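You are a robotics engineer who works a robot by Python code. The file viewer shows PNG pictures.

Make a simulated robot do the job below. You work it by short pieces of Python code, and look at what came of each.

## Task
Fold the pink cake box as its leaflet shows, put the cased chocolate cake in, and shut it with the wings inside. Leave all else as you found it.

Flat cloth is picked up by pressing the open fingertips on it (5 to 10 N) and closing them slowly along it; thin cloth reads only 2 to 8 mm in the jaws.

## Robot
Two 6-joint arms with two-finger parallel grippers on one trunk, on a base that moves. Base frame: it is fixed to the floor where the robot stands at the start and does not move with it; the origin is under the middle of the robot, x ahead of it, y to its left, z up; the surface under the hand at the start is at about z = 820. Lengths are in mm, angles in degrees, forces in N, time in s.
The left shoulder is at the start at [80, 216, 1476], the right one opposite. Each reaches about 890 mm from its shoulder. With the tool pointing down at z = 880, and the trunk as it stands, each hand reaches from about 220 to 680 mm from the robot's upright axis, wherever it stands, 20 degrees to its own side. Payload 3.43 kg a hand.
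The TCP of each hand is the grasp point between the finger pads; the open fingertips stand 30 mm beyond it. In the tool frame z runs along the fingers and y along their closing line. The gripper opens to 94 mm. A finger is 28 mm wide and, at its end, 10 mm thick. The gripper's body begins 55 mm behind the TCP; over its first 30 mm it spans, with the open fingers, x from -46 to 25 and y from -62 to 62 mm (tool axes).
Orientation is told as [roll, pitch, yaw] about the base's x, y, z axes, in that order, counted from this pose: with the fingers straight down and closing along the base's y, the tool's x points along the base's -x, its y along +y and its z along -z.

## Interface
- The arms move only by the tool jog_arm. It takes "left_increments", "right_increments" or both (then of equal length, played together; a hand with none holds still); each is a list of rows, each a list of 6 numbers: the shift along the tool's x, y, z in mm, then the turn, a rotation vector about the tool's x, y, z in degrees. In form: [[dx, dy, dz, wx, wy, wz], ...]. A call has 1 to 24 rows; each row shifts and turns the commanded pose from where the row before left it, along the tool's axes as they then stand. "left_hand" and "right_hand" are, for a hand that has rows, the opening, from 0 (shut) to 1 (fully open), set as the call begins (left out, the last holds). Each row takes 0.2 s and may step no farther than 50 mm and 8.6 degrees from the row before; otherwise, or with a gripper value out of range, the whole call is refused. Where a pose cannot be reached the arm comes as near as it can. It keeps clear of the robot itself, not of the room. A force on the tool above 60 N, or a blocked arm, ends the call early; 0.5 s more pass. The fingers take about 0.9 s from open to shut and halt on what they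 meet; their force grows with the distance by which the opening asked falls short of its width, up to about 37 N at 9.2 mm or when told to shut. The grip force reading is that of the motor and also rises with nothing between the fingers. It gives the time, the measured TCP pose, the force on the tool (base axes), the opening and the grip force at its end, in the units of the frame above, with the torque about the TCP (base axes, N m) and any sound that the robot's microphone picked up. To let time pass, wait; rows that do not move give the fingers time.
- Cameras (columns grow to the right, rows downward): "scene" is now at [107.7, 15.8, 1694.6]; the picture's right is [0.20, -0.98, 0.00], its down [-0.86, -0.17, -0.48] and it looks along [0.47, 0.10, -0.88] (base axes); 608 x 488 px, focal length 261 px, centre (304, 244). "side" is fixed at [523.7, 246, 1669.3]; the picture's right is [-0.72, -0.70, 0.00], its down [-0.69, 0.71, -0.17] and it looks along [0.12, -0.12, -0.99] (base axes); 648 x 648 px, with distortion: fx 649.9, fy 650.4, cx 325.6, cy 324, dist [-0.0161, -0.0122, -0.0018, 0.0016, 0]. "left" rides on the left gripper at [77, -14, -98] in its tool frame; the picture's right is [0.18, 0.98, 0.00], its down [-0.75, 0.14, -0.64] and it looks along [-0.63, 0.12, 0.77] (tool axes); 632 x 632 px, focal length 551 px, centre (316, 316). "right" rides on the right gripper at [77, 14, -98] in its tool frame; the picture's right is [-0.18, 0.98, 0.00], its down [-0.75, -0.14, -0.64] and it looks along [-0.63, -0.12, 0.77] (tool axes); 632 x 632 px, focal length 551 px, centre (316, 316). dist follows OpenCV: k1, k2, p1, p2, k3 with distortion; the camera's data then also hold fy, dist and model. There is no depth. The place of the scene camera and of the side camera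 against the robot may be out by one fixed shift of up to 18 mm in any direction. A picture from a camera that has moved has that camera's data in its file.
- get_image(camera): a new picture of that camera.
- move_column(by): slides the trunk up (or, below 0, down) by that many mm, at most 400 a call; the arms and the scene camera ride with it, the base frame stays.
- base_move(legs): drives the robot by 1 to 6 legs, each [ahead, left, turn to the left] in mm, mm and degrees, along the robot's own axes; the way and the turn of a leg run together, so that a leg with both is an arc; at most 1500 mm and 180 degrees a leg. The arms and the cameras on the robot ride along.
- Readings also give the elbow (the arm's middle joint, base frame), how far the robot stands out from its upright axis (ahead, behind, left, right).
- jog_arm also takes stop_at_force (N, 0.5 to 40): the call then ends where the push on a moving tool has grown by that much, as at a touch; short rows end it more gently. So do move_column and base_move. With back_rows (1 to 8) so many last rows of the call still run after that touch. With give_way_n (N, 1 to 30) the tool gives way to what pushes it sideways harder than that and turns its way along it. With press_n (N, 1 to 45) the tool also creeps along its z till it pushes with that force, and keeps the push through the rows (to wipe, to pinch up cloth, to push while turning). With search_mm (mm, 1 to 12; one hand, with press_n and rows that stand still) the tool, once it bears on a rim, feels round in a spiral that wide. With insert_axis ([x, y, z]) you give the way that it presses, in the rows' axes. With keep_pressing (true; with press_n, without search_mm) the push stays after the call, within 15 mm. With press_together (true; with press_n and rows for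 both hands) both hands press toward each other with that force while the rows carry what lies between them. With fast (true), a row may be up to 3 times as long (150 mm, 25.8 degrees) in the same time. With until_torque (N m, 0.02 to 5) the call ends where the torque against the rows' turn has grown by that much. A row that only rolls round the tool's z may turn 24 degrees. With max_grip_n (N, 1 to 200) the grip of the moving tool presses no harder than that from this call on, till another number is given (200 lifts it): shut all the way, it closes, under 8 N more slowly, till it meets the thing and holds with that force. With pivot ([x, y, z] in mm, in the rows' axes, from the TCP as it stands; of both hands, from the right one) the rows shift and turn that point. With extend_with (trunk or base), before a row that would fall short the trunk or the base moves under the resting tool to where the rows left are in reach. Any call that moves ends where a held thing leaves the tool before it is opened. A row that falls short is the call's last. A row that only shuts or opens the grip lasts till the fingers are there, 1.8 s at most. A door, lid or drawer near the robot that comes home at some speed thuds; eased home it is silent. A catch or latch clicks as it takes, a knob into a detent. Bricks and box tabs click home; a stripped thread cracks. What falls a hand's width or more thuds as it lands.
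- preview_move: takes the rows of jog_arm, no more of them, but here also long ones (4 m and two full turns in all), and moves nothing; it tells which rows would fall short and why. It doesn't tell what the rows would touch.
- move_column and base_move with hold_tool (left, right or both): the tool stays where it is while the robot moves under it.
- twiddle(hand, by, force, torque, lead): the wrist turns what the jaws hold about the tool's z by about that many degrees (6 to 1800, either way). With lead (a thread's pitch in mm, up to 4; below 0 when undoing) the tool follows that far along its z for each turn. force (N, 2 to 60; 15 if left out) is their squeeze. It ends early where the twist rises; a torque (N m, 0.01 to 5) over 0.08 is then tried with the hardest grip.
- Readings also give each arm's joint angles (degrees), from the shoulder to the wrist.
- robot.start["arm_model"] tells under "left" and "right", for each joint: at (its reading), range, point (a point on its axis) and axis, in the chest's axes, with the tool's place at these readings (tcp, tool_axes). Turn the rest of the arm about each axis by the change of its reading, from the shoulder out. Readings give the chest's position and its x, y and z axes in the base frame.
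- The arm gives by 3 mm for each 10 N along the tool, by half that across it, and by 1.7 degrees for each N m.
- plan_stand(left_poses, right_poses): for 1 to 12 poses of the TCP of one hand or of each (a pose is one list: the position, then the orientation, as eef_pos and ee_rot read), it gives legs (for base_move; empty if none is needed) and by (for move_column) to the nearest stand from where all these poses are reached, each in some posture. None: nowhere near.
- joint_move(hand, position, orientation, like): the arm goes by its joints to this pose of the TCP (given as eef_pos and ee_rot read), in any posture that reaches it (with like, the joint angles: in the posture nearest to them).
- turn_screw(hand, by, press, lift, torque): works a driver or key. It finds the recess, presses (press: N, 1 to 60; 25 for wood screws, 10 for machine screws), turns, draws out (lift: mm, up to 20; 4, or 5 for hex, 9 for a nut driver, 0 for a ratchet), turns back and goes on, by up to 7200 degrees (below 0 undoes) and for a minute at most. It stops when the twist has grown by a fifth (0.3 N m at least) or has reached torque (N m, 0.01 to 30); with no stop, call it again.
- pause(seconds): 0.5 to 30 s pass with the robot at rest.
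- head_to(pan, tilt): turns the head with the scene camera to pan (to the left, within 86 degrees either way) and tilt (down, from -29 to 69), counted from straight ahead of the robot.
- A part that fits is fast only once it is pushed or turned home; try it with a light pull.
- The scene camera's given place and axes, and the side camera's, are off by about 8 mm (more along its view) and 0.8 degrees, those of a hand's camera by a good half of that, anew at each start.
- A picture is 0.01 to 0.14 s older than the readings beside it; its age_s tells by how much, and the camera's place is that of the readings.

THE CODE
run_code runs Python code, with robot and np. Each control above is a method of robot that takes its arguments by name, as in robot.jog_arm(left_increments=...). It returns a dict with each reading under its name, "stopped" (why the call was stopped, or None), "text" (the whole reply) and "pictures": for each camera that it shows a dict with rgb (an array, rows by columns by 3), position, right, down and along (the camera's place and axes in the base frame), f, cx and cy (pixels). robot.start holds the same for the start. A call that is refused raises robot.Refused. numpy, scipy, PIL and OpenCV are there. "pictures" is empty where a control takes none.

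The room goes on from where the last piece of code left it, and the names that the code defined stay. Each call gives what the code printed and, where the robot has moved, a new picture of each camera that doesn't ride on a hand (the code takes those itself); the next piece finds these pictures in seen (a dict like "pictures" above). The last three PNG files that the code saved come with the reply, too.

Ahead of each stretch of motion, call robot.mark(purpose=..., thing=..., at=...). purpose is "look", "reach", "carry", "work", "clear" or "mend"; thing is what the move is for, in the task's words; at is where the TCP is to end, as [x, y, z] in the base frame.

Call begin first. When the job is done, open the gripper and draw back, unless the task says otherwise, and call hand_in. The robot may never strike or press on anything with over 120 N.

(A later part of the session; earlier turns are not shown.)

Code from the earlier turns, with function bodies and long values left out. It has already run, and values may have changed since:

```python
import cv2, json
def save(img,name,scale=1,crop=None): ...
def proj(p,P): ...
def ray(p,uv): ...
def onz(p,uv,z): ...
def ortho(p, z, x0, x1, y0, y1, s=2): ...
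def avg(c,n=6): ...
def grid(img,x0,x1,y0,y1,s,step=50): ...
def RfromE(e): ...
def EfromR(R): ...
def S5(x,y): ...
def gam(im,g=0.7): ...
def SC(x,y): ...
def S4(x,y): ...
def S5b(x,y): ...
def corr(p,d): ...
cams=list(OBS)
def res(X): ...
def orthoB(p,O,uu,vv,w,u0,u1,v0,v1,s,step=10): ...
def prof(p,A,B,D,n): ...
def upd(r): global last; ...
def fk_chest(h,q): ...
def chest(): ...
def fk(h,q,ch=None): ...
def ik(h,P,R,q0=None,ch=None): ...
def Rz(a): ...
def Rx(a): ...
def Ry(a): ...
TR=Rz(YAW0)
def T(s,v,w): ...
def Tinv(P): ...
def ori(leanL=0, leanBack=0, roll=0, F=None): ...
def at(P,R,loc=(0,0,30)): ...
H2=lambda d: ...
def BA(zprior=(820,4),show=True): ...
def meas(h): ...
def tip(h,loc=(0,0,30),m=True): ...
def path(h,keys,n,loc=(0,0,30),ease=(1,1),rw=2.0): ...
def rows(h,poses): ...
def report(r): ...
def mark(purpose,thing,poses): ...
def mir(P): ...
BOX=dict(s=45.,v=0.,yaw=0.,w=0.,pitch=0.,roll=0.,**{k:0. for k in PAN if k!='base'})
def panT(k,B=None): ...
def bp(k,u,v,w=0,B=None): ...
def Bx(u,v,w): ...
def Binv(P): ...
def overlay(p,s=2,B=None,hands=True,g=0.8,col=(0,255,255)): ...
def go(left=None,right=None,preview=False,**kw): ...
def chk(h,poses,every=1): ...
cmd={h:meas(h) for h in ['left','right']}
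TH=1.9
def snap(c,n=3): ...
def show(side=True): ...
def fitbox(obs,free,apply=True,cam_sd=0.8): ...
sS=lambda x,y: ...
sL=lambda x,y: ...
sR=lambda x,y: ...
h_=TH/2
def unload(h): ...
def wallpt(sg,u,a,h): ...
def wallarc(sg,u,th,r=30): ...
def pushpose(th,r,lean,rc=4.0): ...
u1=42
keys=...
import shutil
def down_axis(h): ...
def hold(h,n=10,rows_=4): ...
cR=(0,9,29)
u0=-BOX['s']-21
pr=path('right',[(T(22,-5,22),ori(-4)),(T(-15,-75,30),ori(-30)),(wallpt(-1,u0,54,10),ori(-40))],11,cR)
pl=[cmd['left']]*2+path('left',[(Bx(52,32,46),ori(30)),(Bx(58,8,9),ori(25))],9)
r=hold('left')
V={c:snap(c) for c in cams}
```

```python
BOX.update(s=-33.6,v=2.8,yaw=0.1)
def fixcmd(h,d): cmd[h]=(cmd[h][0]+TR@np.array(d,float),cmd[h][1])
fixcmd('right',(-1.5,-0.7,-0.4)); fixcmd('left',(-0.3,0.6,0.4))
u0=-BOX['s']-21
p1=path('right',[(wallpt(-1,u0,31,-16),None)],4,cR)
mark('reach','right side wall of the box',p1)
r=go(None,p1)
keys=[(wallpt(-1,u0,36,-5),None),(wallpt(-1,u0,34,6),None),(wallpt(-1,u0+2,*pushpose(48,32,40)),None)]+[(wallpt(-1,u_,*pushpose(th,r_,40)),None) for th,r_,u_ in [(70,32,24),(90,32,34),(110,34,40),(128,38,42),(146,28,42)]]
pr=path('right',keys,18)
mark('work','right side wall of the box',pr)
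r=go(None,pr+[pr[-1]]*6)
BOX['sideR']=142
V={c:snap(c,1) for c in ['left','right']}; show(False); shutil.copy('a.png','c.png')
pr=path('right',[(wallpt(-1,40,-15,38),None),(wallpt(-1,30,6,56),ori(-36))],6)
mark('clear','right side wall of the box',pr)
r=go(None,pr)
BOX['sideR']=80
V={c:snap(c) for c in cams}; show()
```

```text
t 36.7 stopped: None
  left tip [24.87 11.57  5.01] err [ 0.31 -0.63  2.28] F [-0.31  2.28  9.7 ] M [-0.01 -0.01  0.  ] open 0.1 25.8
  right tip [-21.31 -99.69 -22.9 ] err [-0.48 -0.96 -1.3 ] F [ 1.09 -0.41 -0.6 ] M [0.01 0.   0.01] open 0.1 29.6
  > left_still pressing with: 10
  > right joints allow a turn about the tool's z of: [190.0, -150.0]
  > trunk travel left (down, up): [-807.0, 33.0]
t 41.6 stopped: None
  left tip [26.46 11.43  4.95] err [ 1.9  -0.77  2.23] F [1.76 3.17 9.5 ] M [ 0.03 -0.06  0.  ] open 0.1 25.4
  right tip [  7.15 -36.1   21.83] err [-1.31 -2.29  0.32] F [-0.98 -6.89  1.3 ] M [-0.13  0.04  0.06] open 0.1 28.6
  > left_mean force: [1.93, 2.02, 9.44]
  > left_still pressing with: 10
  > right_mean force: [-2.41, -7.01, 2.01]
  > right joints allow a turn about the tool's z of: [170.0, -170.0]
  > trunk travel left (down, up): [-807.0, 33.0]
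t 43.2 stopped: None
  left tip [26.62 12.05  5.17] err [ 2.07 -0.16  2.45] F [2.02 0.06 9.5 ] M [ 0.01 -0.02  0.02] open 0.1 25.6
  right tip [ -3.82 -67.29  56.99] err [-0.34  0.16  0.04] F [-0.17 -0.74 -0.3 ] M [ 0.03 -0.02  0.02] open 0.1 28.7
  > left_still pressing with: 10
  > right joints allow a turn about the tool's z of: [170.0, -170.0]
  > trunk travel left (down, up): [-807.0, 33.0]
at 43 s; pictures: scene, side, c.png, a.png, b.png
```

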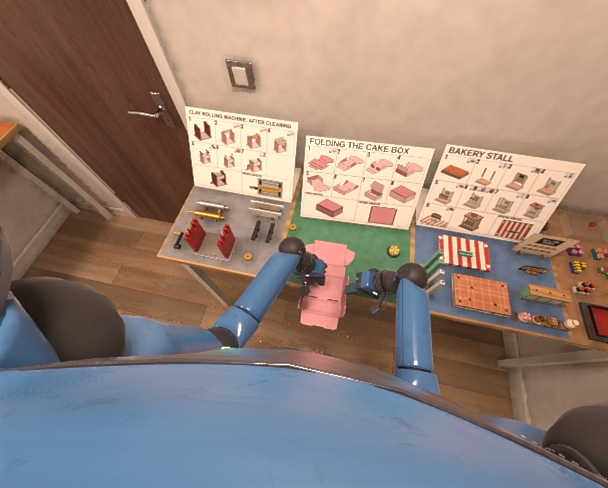

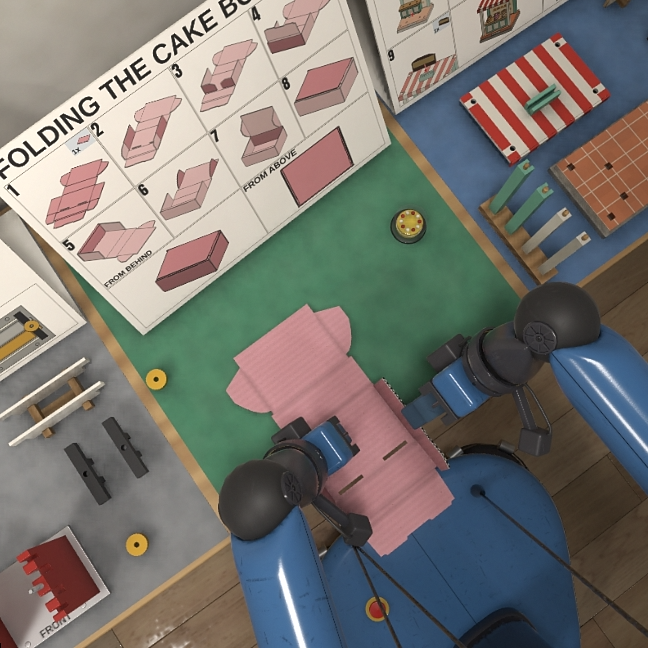

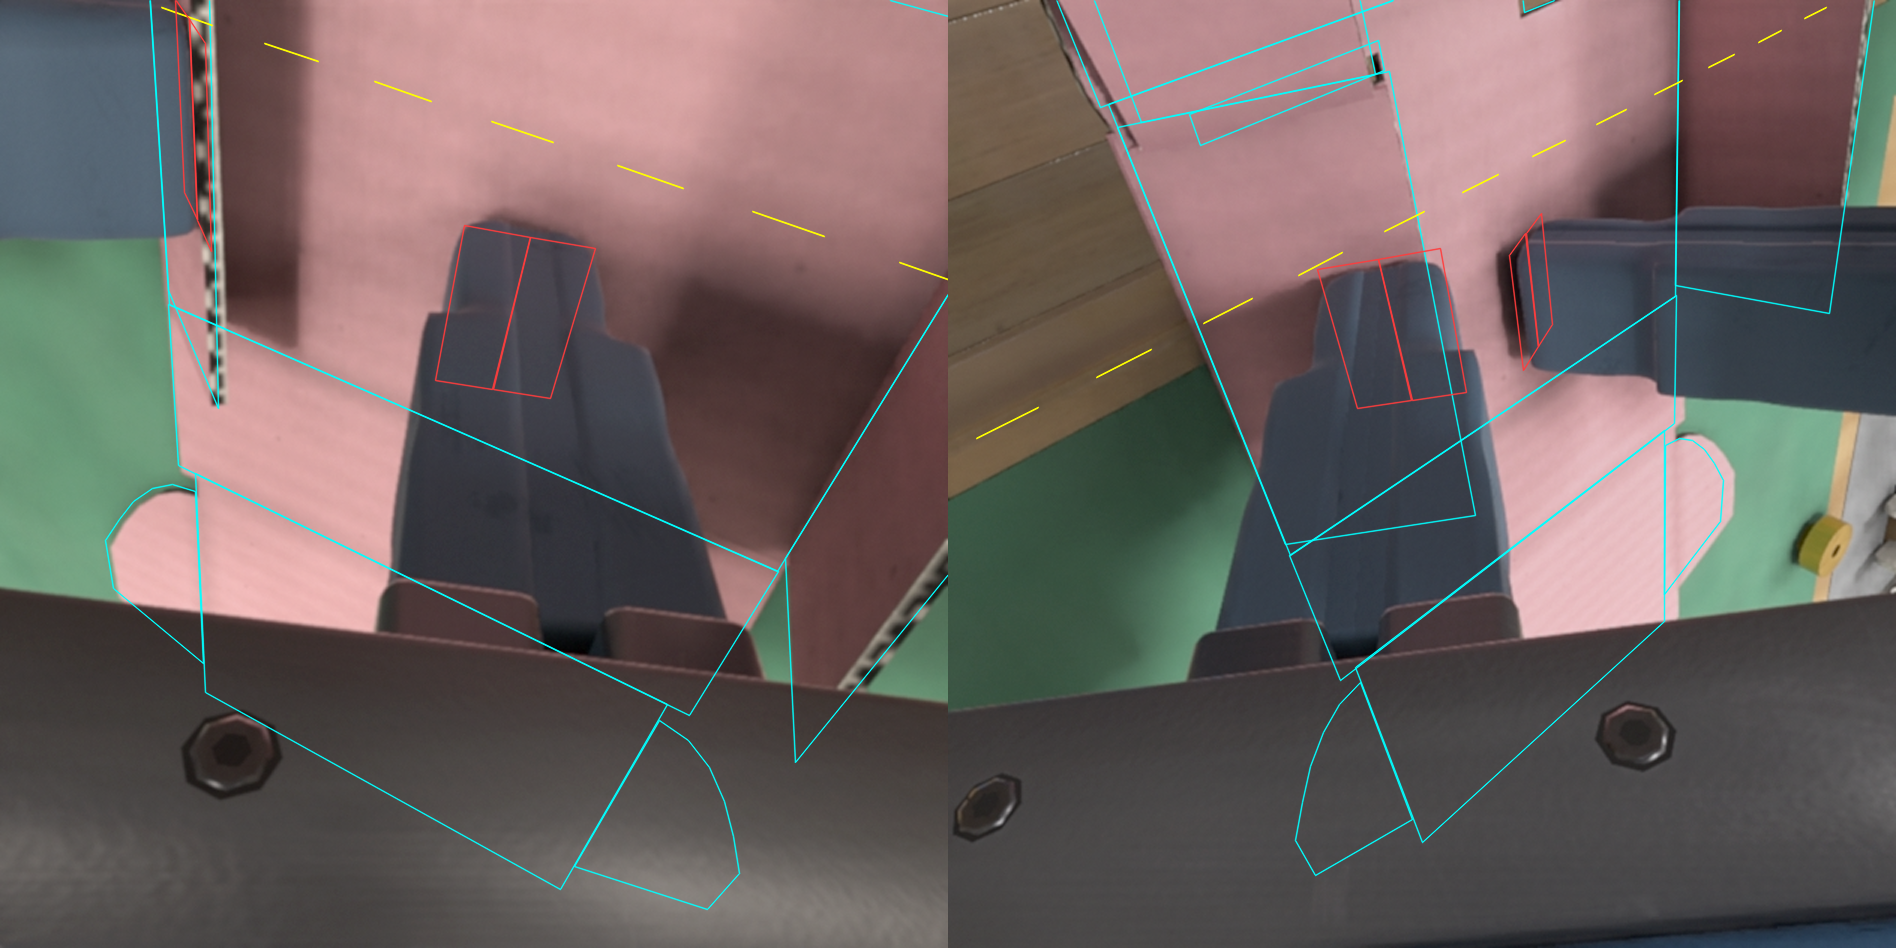

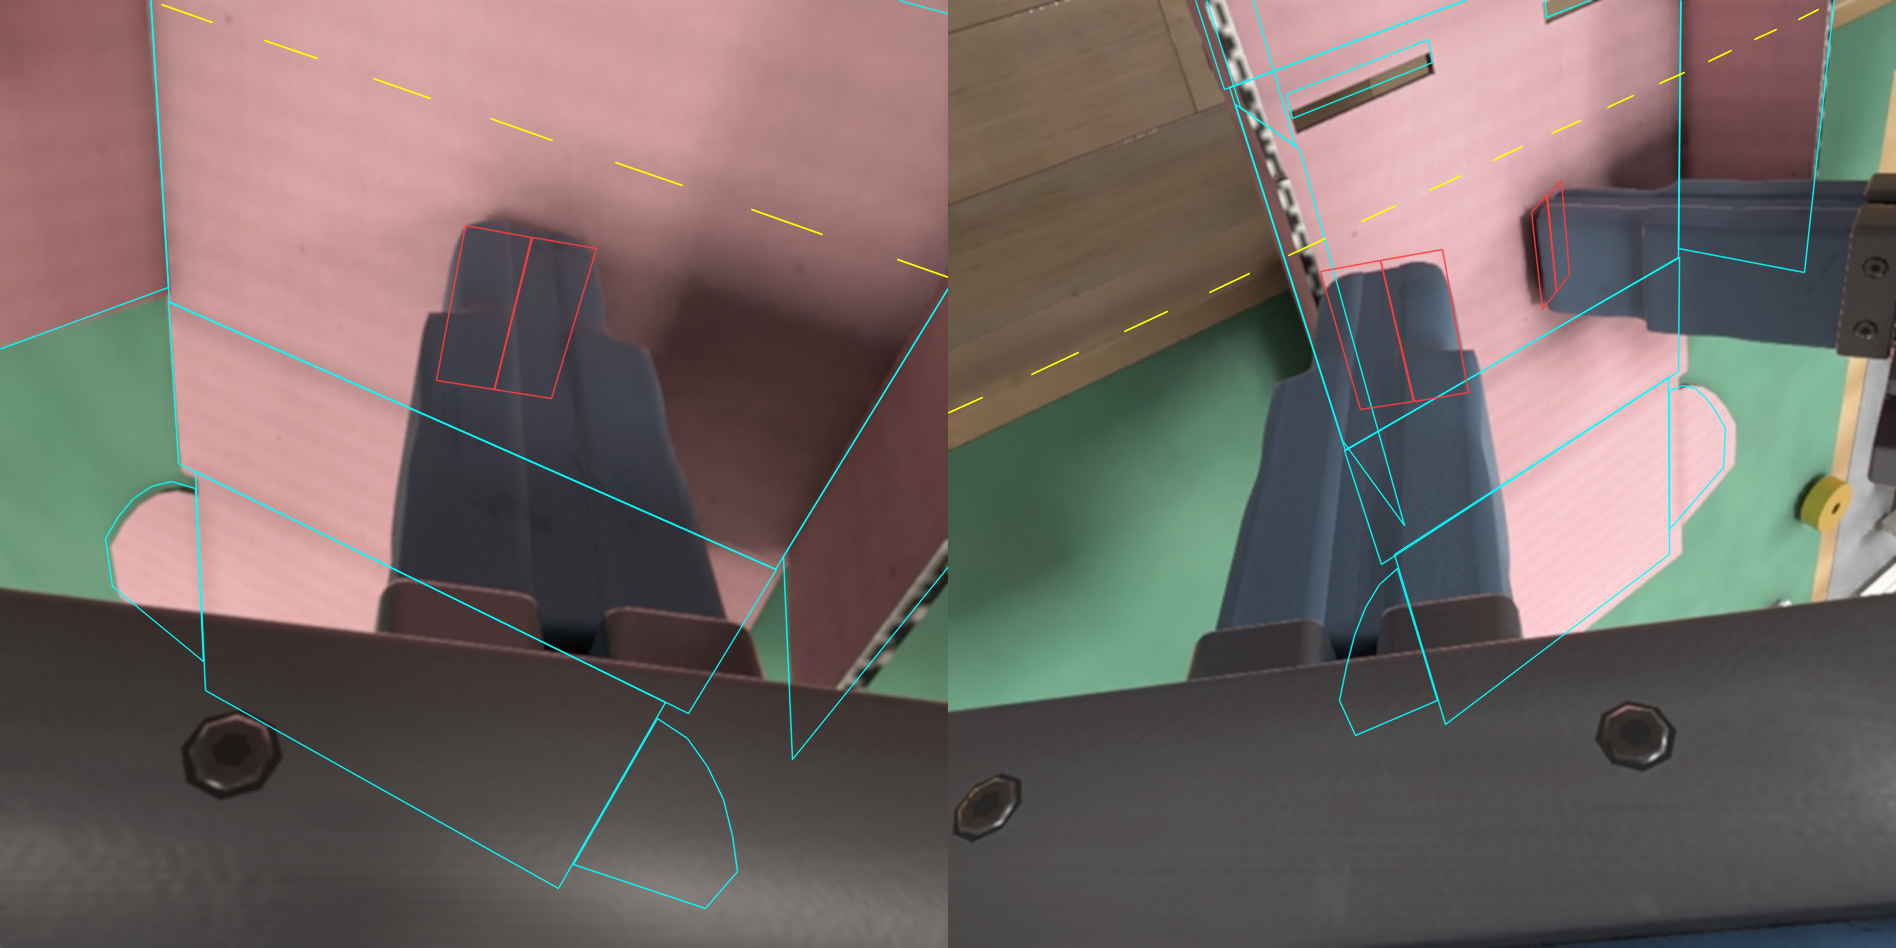

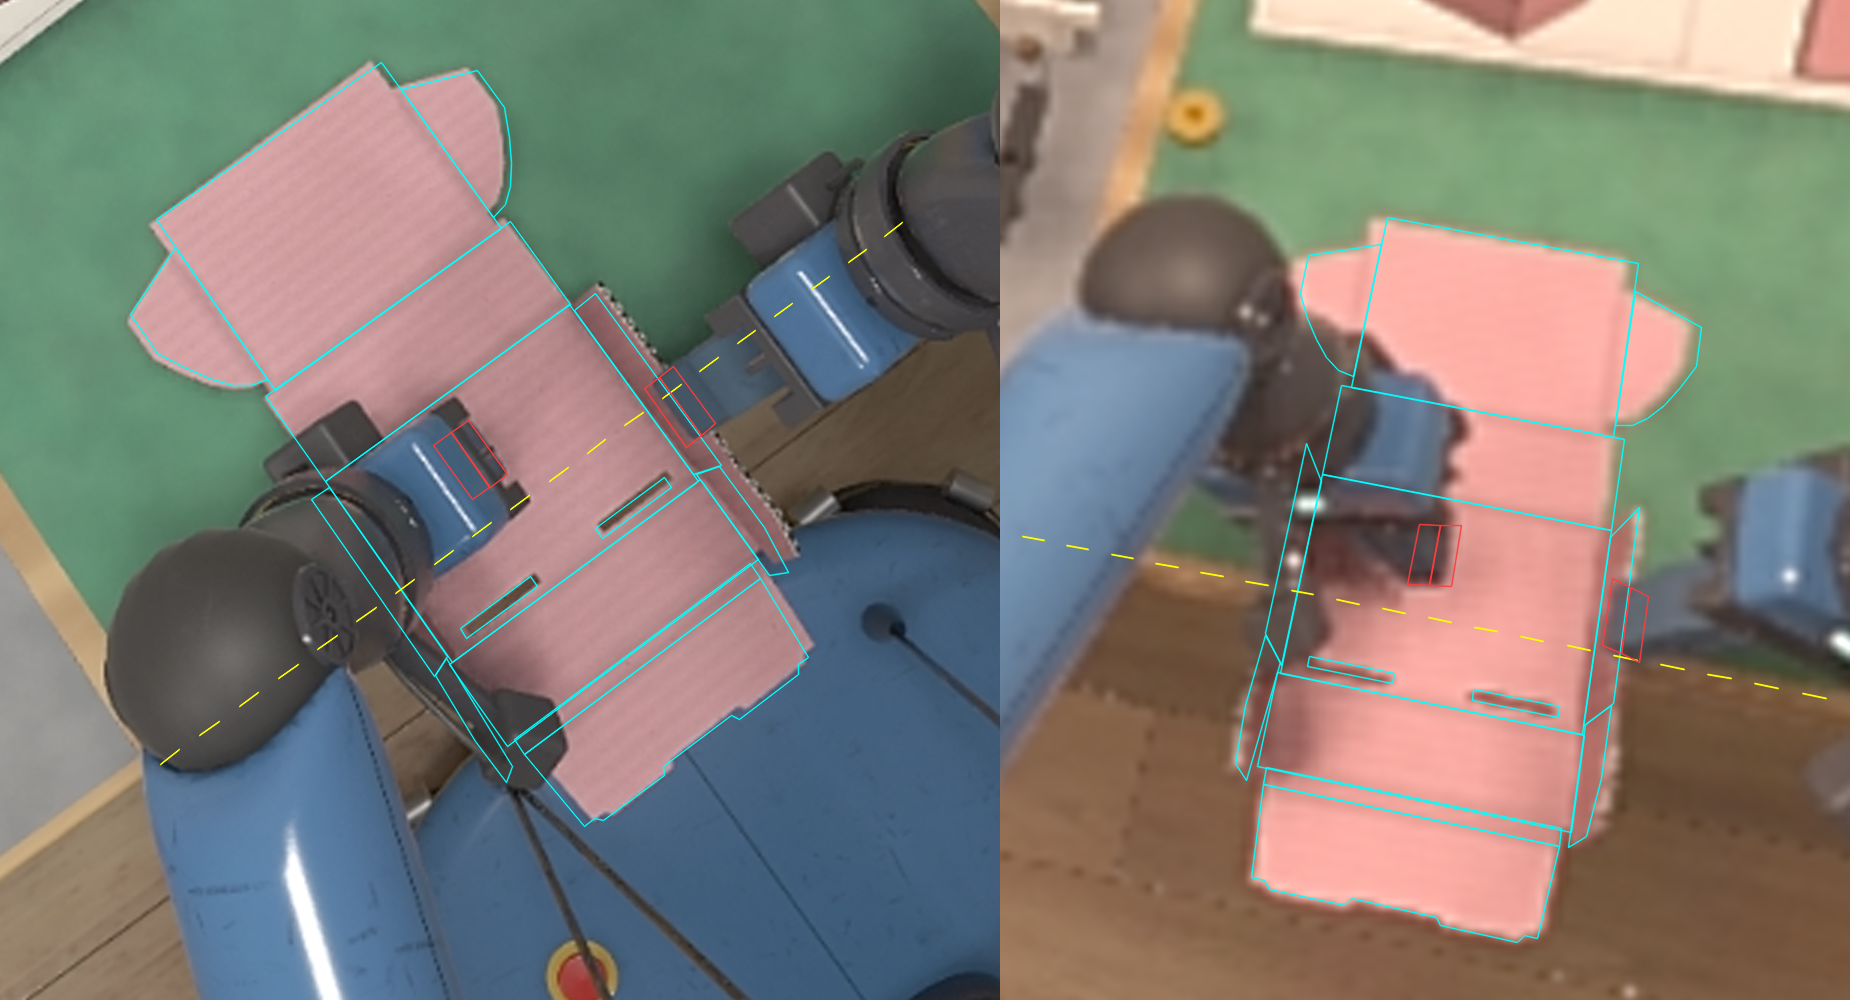

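```python
fitbox([(V['side'],'lid',(222.5,-59.6),sS(373,61)),(V['side'],'lid',(222.5,59.6),sS(150,224)),(V['side'],'inner',(-88.3,-58.3),sS(815,645)),(V['side'],'inner',(-88.3,58.3),sS(595,820)),(V['side'],'sideR',(85.5,-104.5),sS(600,285)),(V['side'],'earR',(-51.4,-92.5),sS(797,555)),
 (V['right'],'base',(6.2,-53.5,h_),sR(1296,133)),(V['right'],'base',(6.2,-17,h_),sR(1434,73))],['s','v','yaw','sideR','earR'])
def earc(phi,rc=37):
    f=np.radians(phi); d=np.array([-np.cos(f),np.sin(f)]); m=np.array([-np.sin(f),-np.cos(f)])
    return rc*d+(15.5*abs(np.sin(f))+15*abs(np.cos(f))+1)*m
def earpt(sg,c,wall,h=33):
    # point of the finger's axis at height h, at distance c[1] inside the wall's plane
    t=np.radians(wall); return wallpt(sg,c[0],h/np.tan(t)-c[1]/np.sin(t),h)
FB=lambda:TR@Rz(BOX['yaw'])
sh=(0,0,4)  # finger axis just above its shoulder
Re=ori(-18,F=FB())
p1=path('right',[(earpt(-1,(-5,-22),76,72),ori(-28,F=FB())),(earpt(-1,(-36,-26),76,50),Re),(earpt(-1,(-41,-22),76,35),Re)],8,sh,ease=(1,0))
sv=cmd['right']; cmd['right']=p1[-1]
p2=path('right',[(earpt(-1,earc(ph,rc_),wl),None) for ph,rc_,wl in [(20,40,79),(45,37,82),(70,35,80),(95,37,76),(120,37,73),(138,37,71),(150,37,70)]],15,sh,ease=(0,1))
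cmd['right']=sv
for p,r_ in p1+p2: print(Binv(p+r_@np.array([0,0,30])),end=' ')
go(None,p1+p2,preview=True)
```

```text
{'s': -32.3, 'v': 1.4, 'yaw': 1.5, 'sideR': 74.8, 'earR': -1.4} cam [ 0.3   0.76 -0.08 -0.3  -0.76 -0.41] res [-0.4  0.4  0.5  0.1 -0.6  0.2 -0.6  0.1 -0.5 -0.7  0.2  0.3 -0.2  0.1 -0.2 -0.1]
[ 22.61 -74.11  56.54] [ 12.77 -83.48  54.87] [  1.94 -90.8   52.1 ] [ -8.85 -93.09  48.48] [-20.84 -94.06  41.51] [-31.55 -94.97  32.23] [-37.86 -94.52  22.55] [-41.   -87.67  11.22] [-43.38 -79.55  10.03] [-44.52 -71.4    9.29] [-44.23 -63.1    9.22] [-42.99 -54.71   9.22] [-40.79 -47.1    9.22] [-35.67 -40.15   9.22] [-29.72 -34.32   9.22] [-22.96 -29.25   9.22] [-15.52 -25.33   9.22] [ -7.66 -22.52   9.22] [  0.55 -21.43   9.22] [  8.84 -22.8    9.22] [ 15.2  -24.8    9.22] [ 19.19 -27.14   9.22] [ 21.17 -28.55   9.22] right_increments 23 max 13.8 3.4
every row is in reach
at 43 s; pictures: scene, side
```

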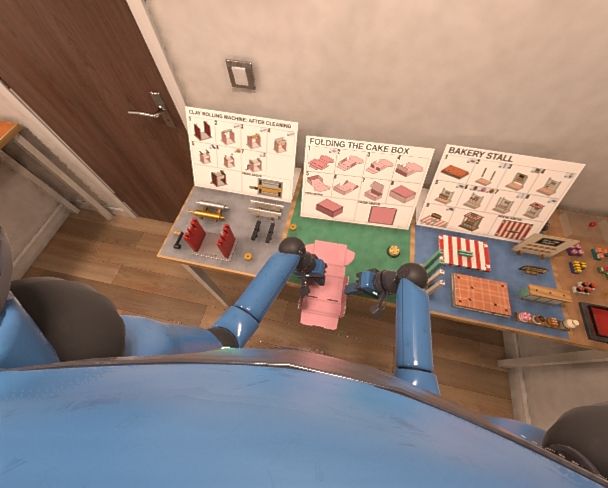

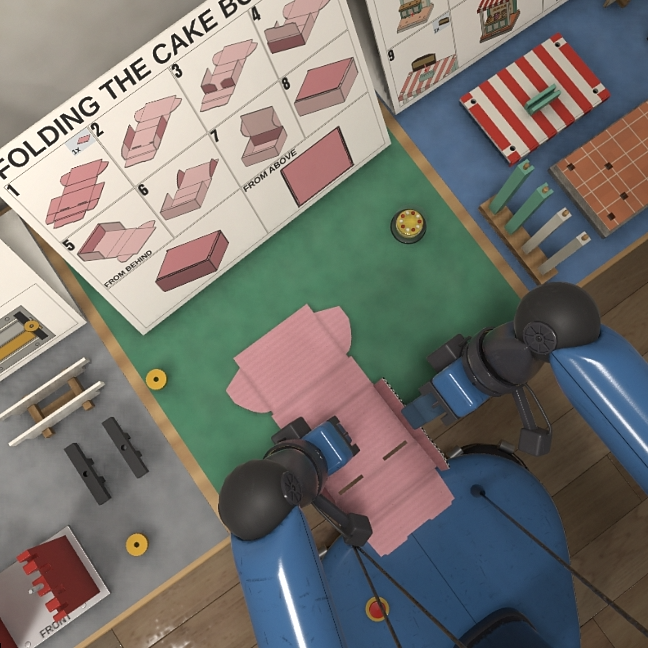

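```python
mark('work','right ear of the box',p2)
r=go(None,p1+p2)
r=upd(robot.pause(seconds=1)); report(r)
BOX['earR']=145; BOX['sideR']=72
V={c:snap(c,2) for c in cams}; show()
```

```text
t 48.0 stopped: None
  left tip [26.63 12.    5.17] err [ 2.08 -0.21  2.45] F [ 0.63  0.42 10.8 ] M [-0.04 -0.05  0.  ] open 0.1 25.7
  right tip [-10.76 -26.47   8.57] err [-0.37  0.11 -0.65] F [-0.1  -0.02  0.3 ] M [0.03 0.01 0.03] open 0.1 28.7
  > left_still pressing with: 10
  > right joints allow a turn about the tool's z of: [150.0, -190.0]
  > trunk travel left (down, up): [-807.0, 33.0]
t 49.0 stopped: None
  left tip [26.5  11.77  5.25] err [ 1.94 -0.43  2.53] F [0.84 0.97 9.7 ] M [-0.03  0.   -0.02] open 0.1 25.5
  right tip [-10.43 -26.32   8.93] err [-0.04  0.27 -0.29] F [-0.3   0.55  0.2 ] M [ 0.03 -0.04  0.  ] open 0.1 28.8
  > left_mean force: [0.83, 0.55, 9.69]
  > left_still pressing with: 10
  > right_mean force: [-0.31, 0.57, 0.04]
  > trunk travel left (down, up): [-807.0, 33.0]
at 49 s; pictures: scene, side, a.png, b.png
```

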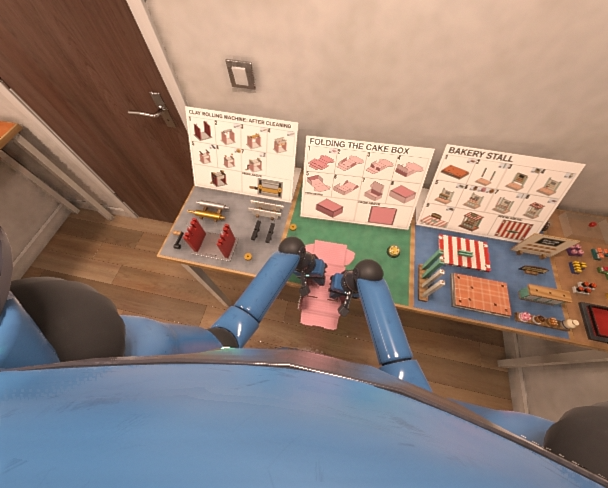

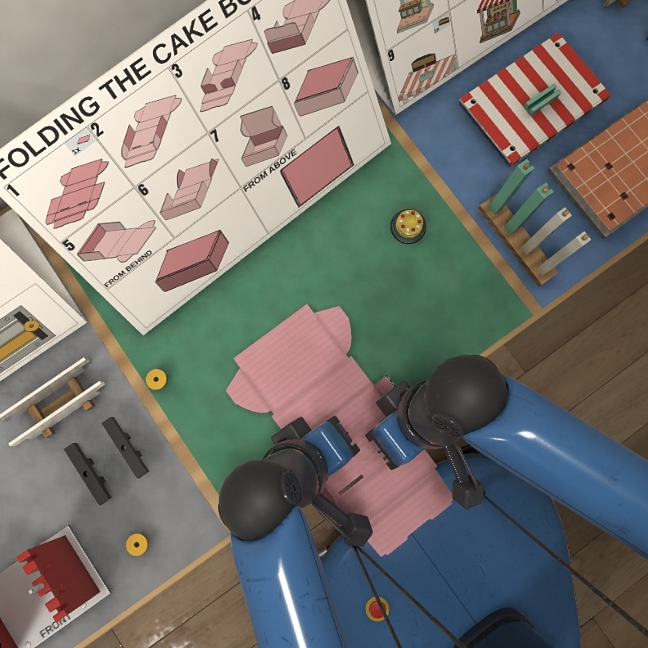

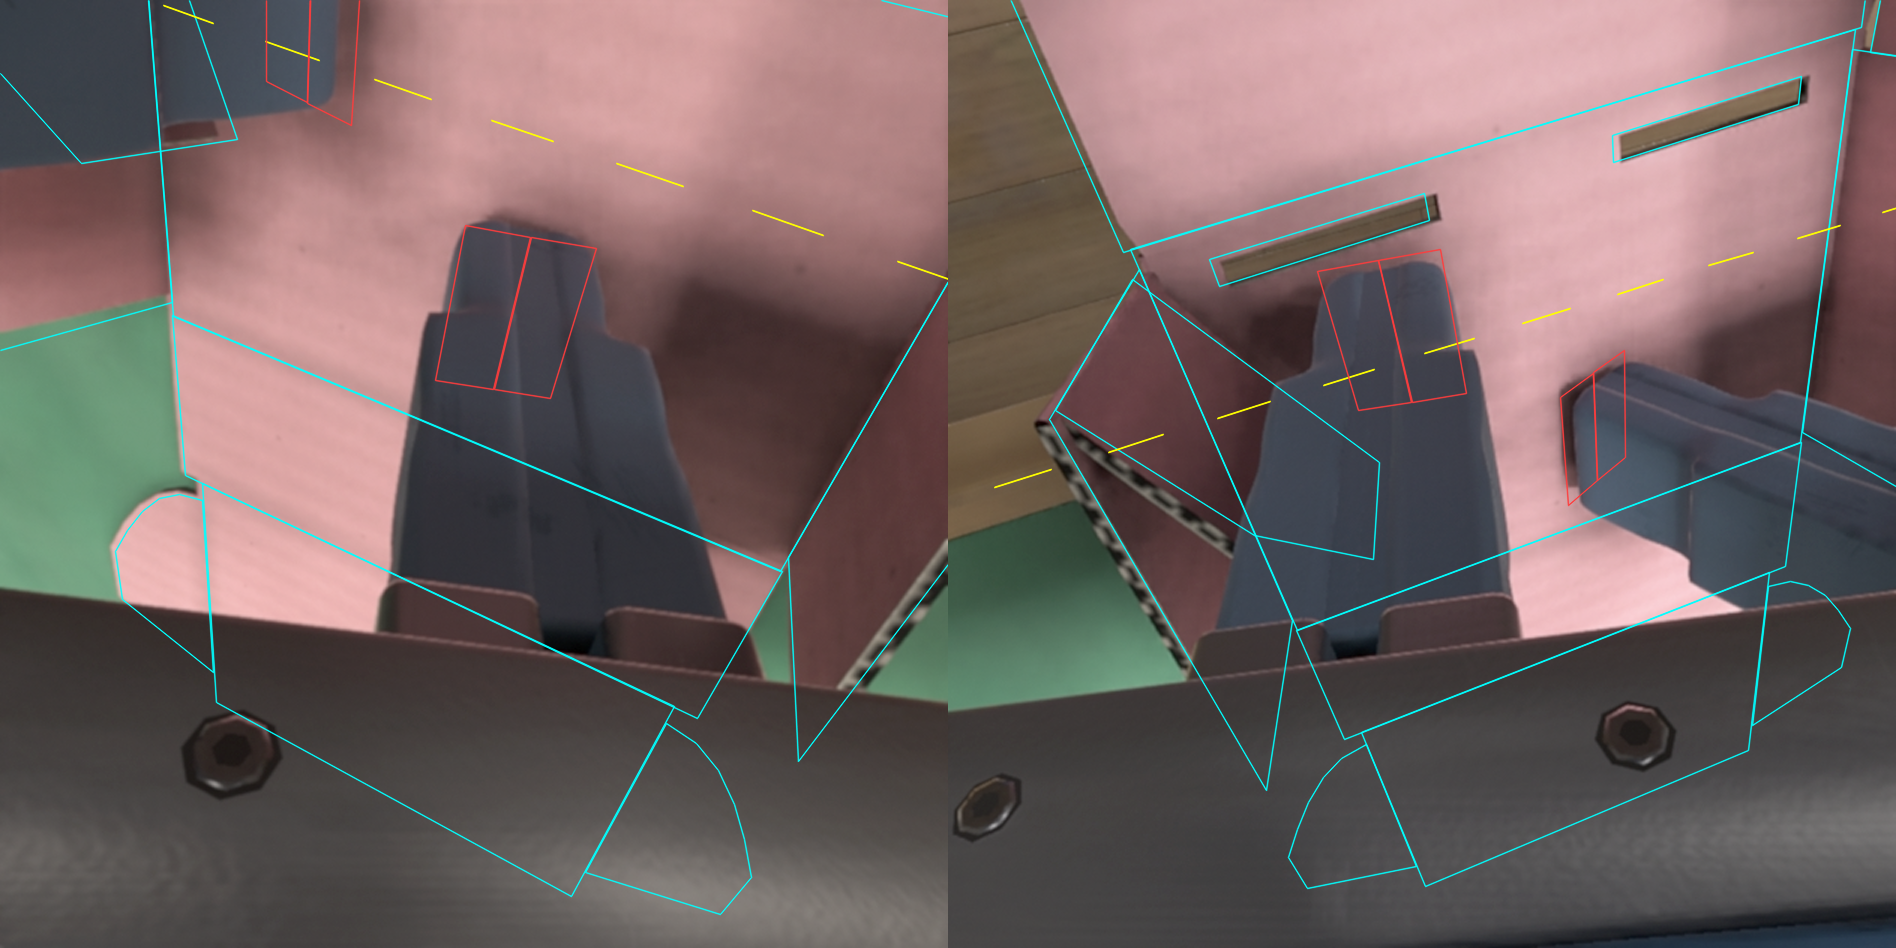

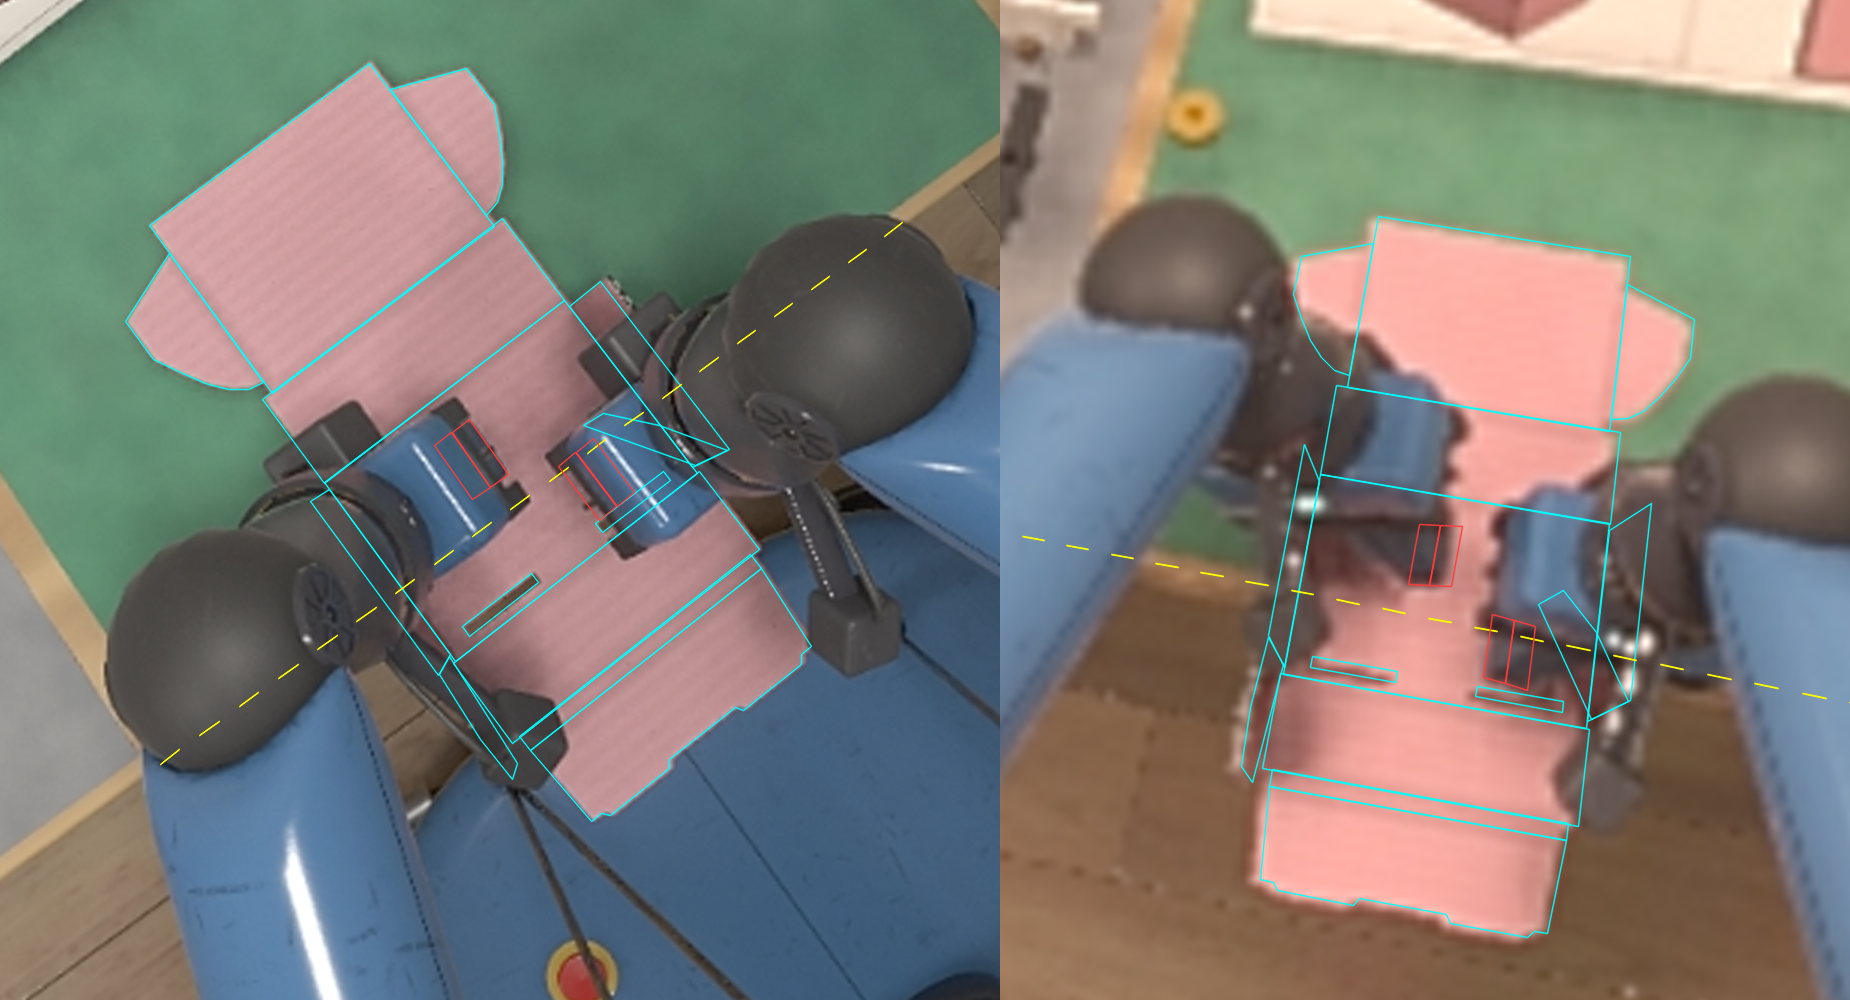

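```python
pr=path('right',[(Bx(24,-32,35),ori(-20,F=FB())),(Bx(38,-42,62),ori(-27,F=FB()@Rz(8)))],6)
mark('clear','right ear of the box',pr)
r=go(None,pr)
BOX['earR']=85; BOX['sideR']=74
V={c:snap(c,2) for c in cams}; show()
```

```text
t 50.6 stopped: None
  left tip [26.8  11.69  5.53] err [ 2.25 -0.51  2.8 ] F [ 0.81  0.55 10.1 ] M [-0.02 -0.05  0.01] open 0.1 25.4
  right tip [  6.45 -38.79  62.15] err [-0.33  0.8   0.15] F [-0.09 -0.63  0.4 ] M [ 0.   -0.01  0.02] open 0.1 29.4
  > left_still pressing with: 10
  > right joints allow a turn about the tool's z of: [160.0, -170.0]
  > trunk travel left (down, up): [-807.0, 33.0]
at 51 s; pictures: scene, side, a.png, b.png
```

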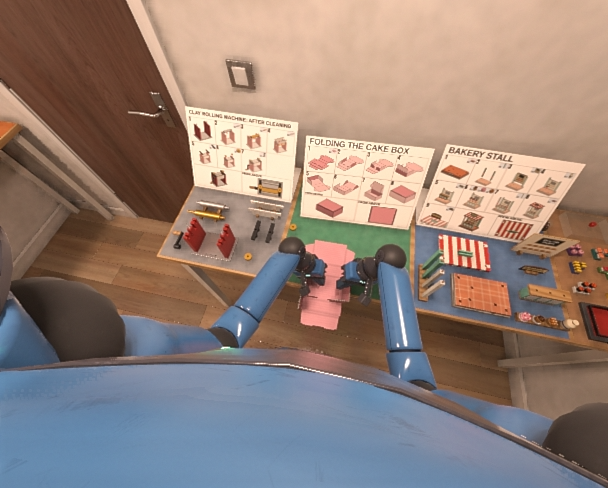

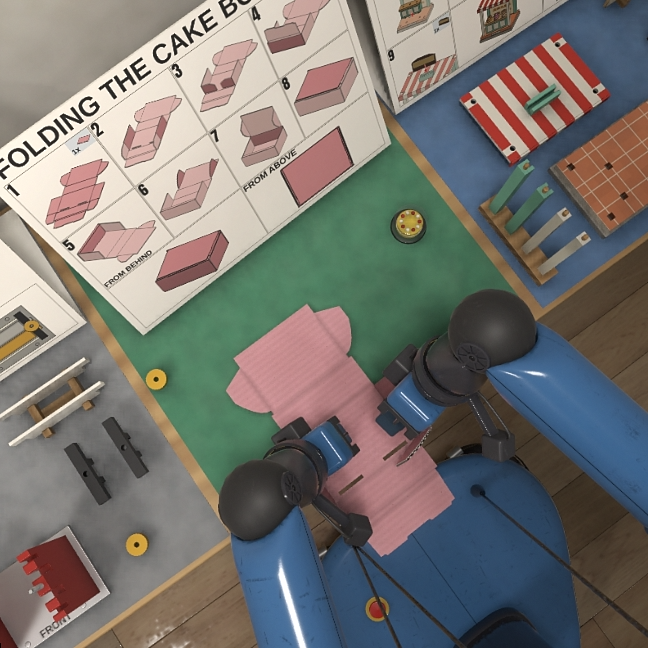

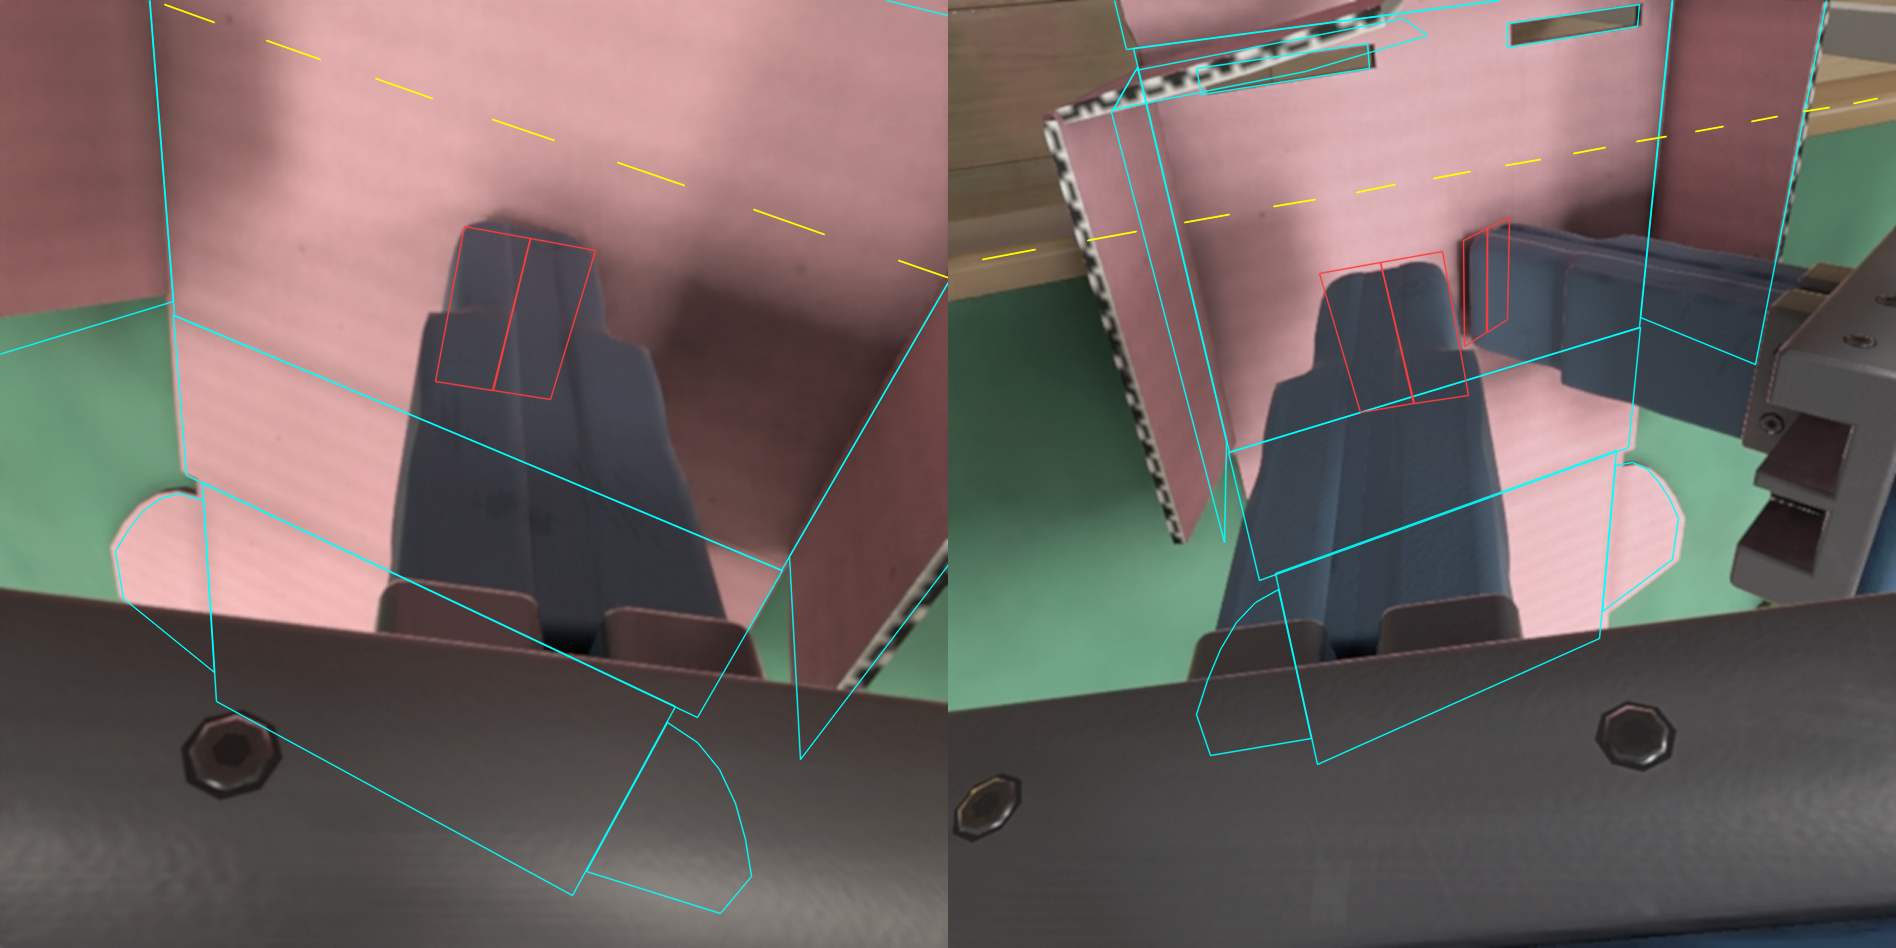

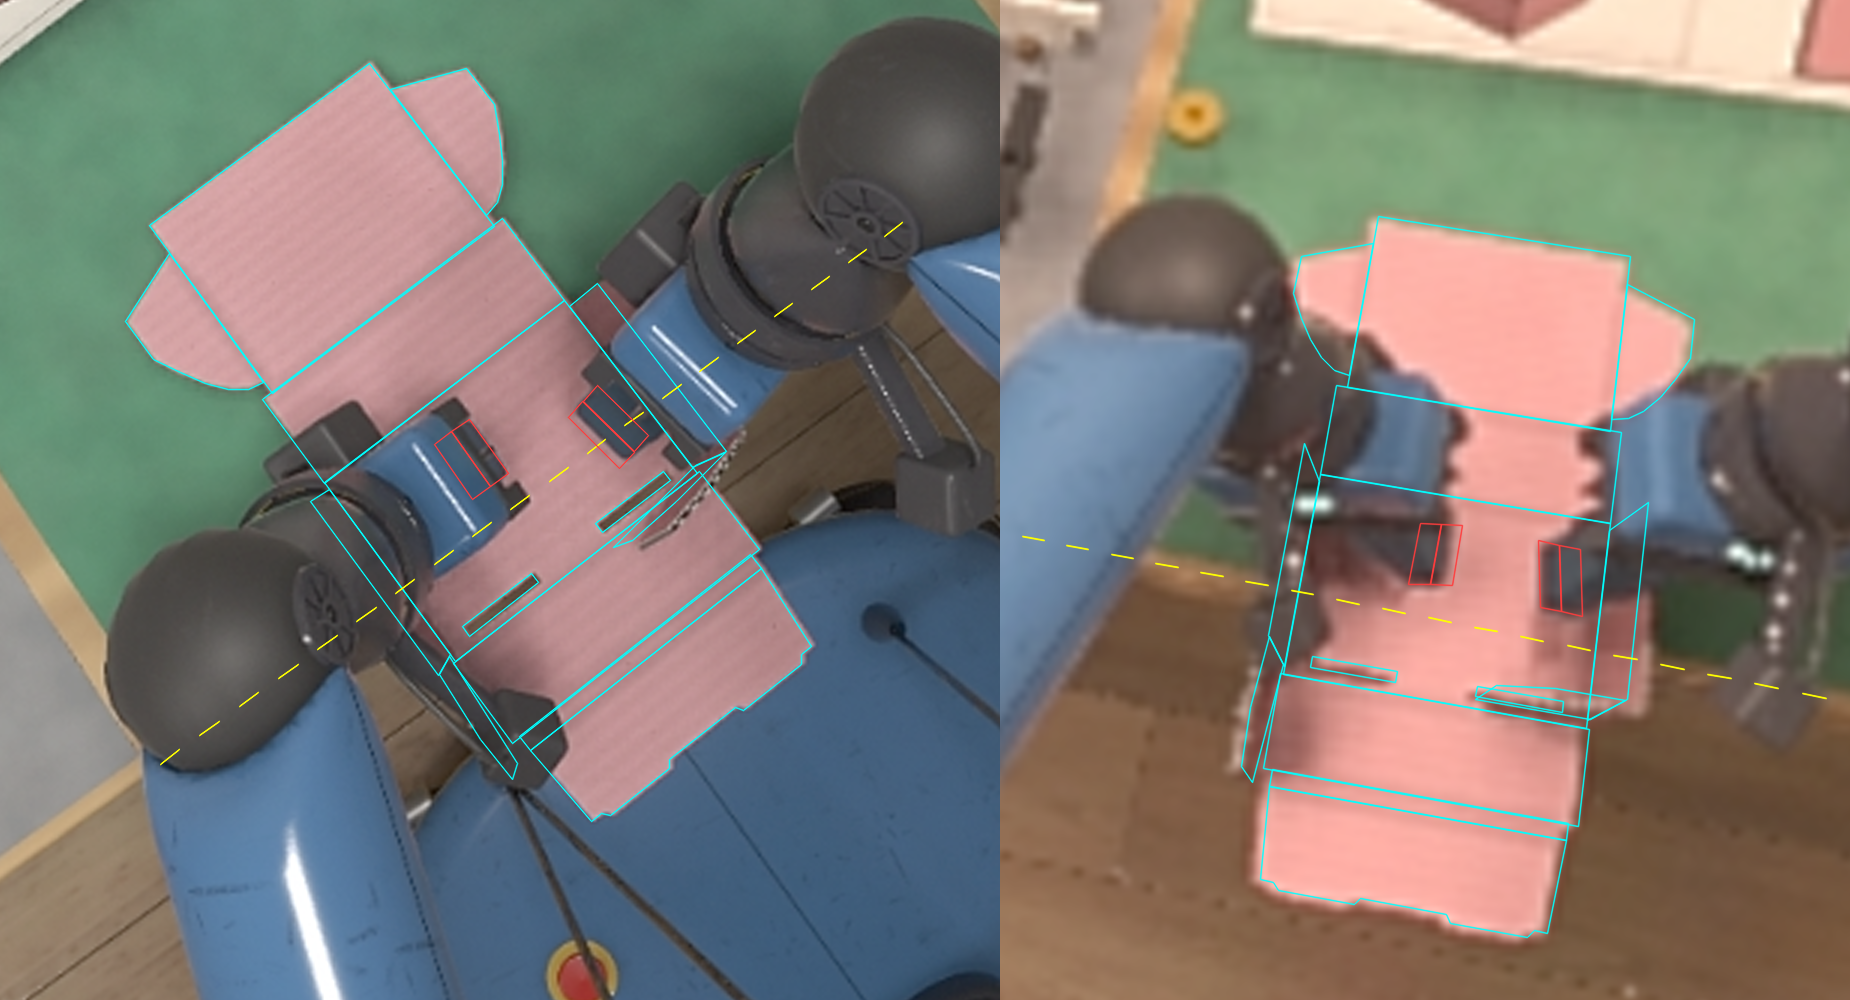

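```python
BOX['sideR']=60; BOX['earR']=72
fitbox([(V['right'],'base',(6.2,-17,h_),sR(1376,67)),(V['right'],'base',(6.2,17,h_),sR(1511,46)),(V['right'],'sideR',(85.5,-104.5),sR(1179,543)),(V['right'],'sideR',(0,-104.5),sR(1049,121)),(V['right'],'sideR',(85.5,-65),sR(1230,450)),
 (V['side'],'earR',(-51.4,-68),sS(640,548)),(V['side'],'earR',(-51.4,-92.5),sS(672,531)),(V['side'],'inner',(-88.3,-58.3),sS(815,645))],['sideR','earR'])
Rw=ori(-30,F=FB()); u1=52
p1=path('right',[(wallpt(-1,46,15,56),Rw),(wallpt(-1,u1,36,38),None),(wallpt(-1,u1,*pushpose(52,32,30)),None),(wallpt(-1,u1,*pushpose(72,31,30)),None),(wallpt(-1,u1,*pushpose(96,31,30)),None)],12)
sv=cmd['right']; cmd['right']=p1[-1]
p2=path('right',[(wallpt(-1,u1,*pushpose(82,31,30)),None),(wallpt(-1,u1,*pushpose(68,33,30)),None)],7,ease=(1,0)); cmd['right']=p2[-1]
p3=path('right',[(wallpt(-1,u1+3,20,45),None),(wallpt(-1,u1+7,8,56),None)],4,ease=(0,1))
cmd['right']=sv
mark('mend','right side wall of the box',p1)
r=go(None,p1+p2+p3)
BOX['sideR']=80
V={c:snap(c,2) for c in cams}; show()
```

```text
{'sideR': 58.5, 'earR': 78.6} cam [-0.32 -1.09 -0.03  0.14  0.66 -0.06] res [-0.9  1.   0.3  0.8  0.2  1.7 -0.3 -2.3  0.3 -5.1 -0.   0.2 -0.3  0.1 -0.7  0.2]
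t 55.8 stopped: None
  left tip [26.49 11.82  5.25] err [ 1.93 -0.38  2.53] F [ 0.42  0.48 10.2 ] M [-0.02  0.02 -0.01] open 0.1 25.8
  right tip [ 29.05 -68.39  55.5 ] err [ 0.47  0.94 -1.45] F [-0.84  0.15 -0.2 ] M [-0.05 -0.03  0.02] open 0.1 29.2
  > left_still pressing with: 10
  > right joints allow a turn about the tool's z of: [160.0, -170.0]
  > trunk travel left (down, up): [-807.0, 33.0]
at 56 s; pictures: scene, side, a.png, b.png
```

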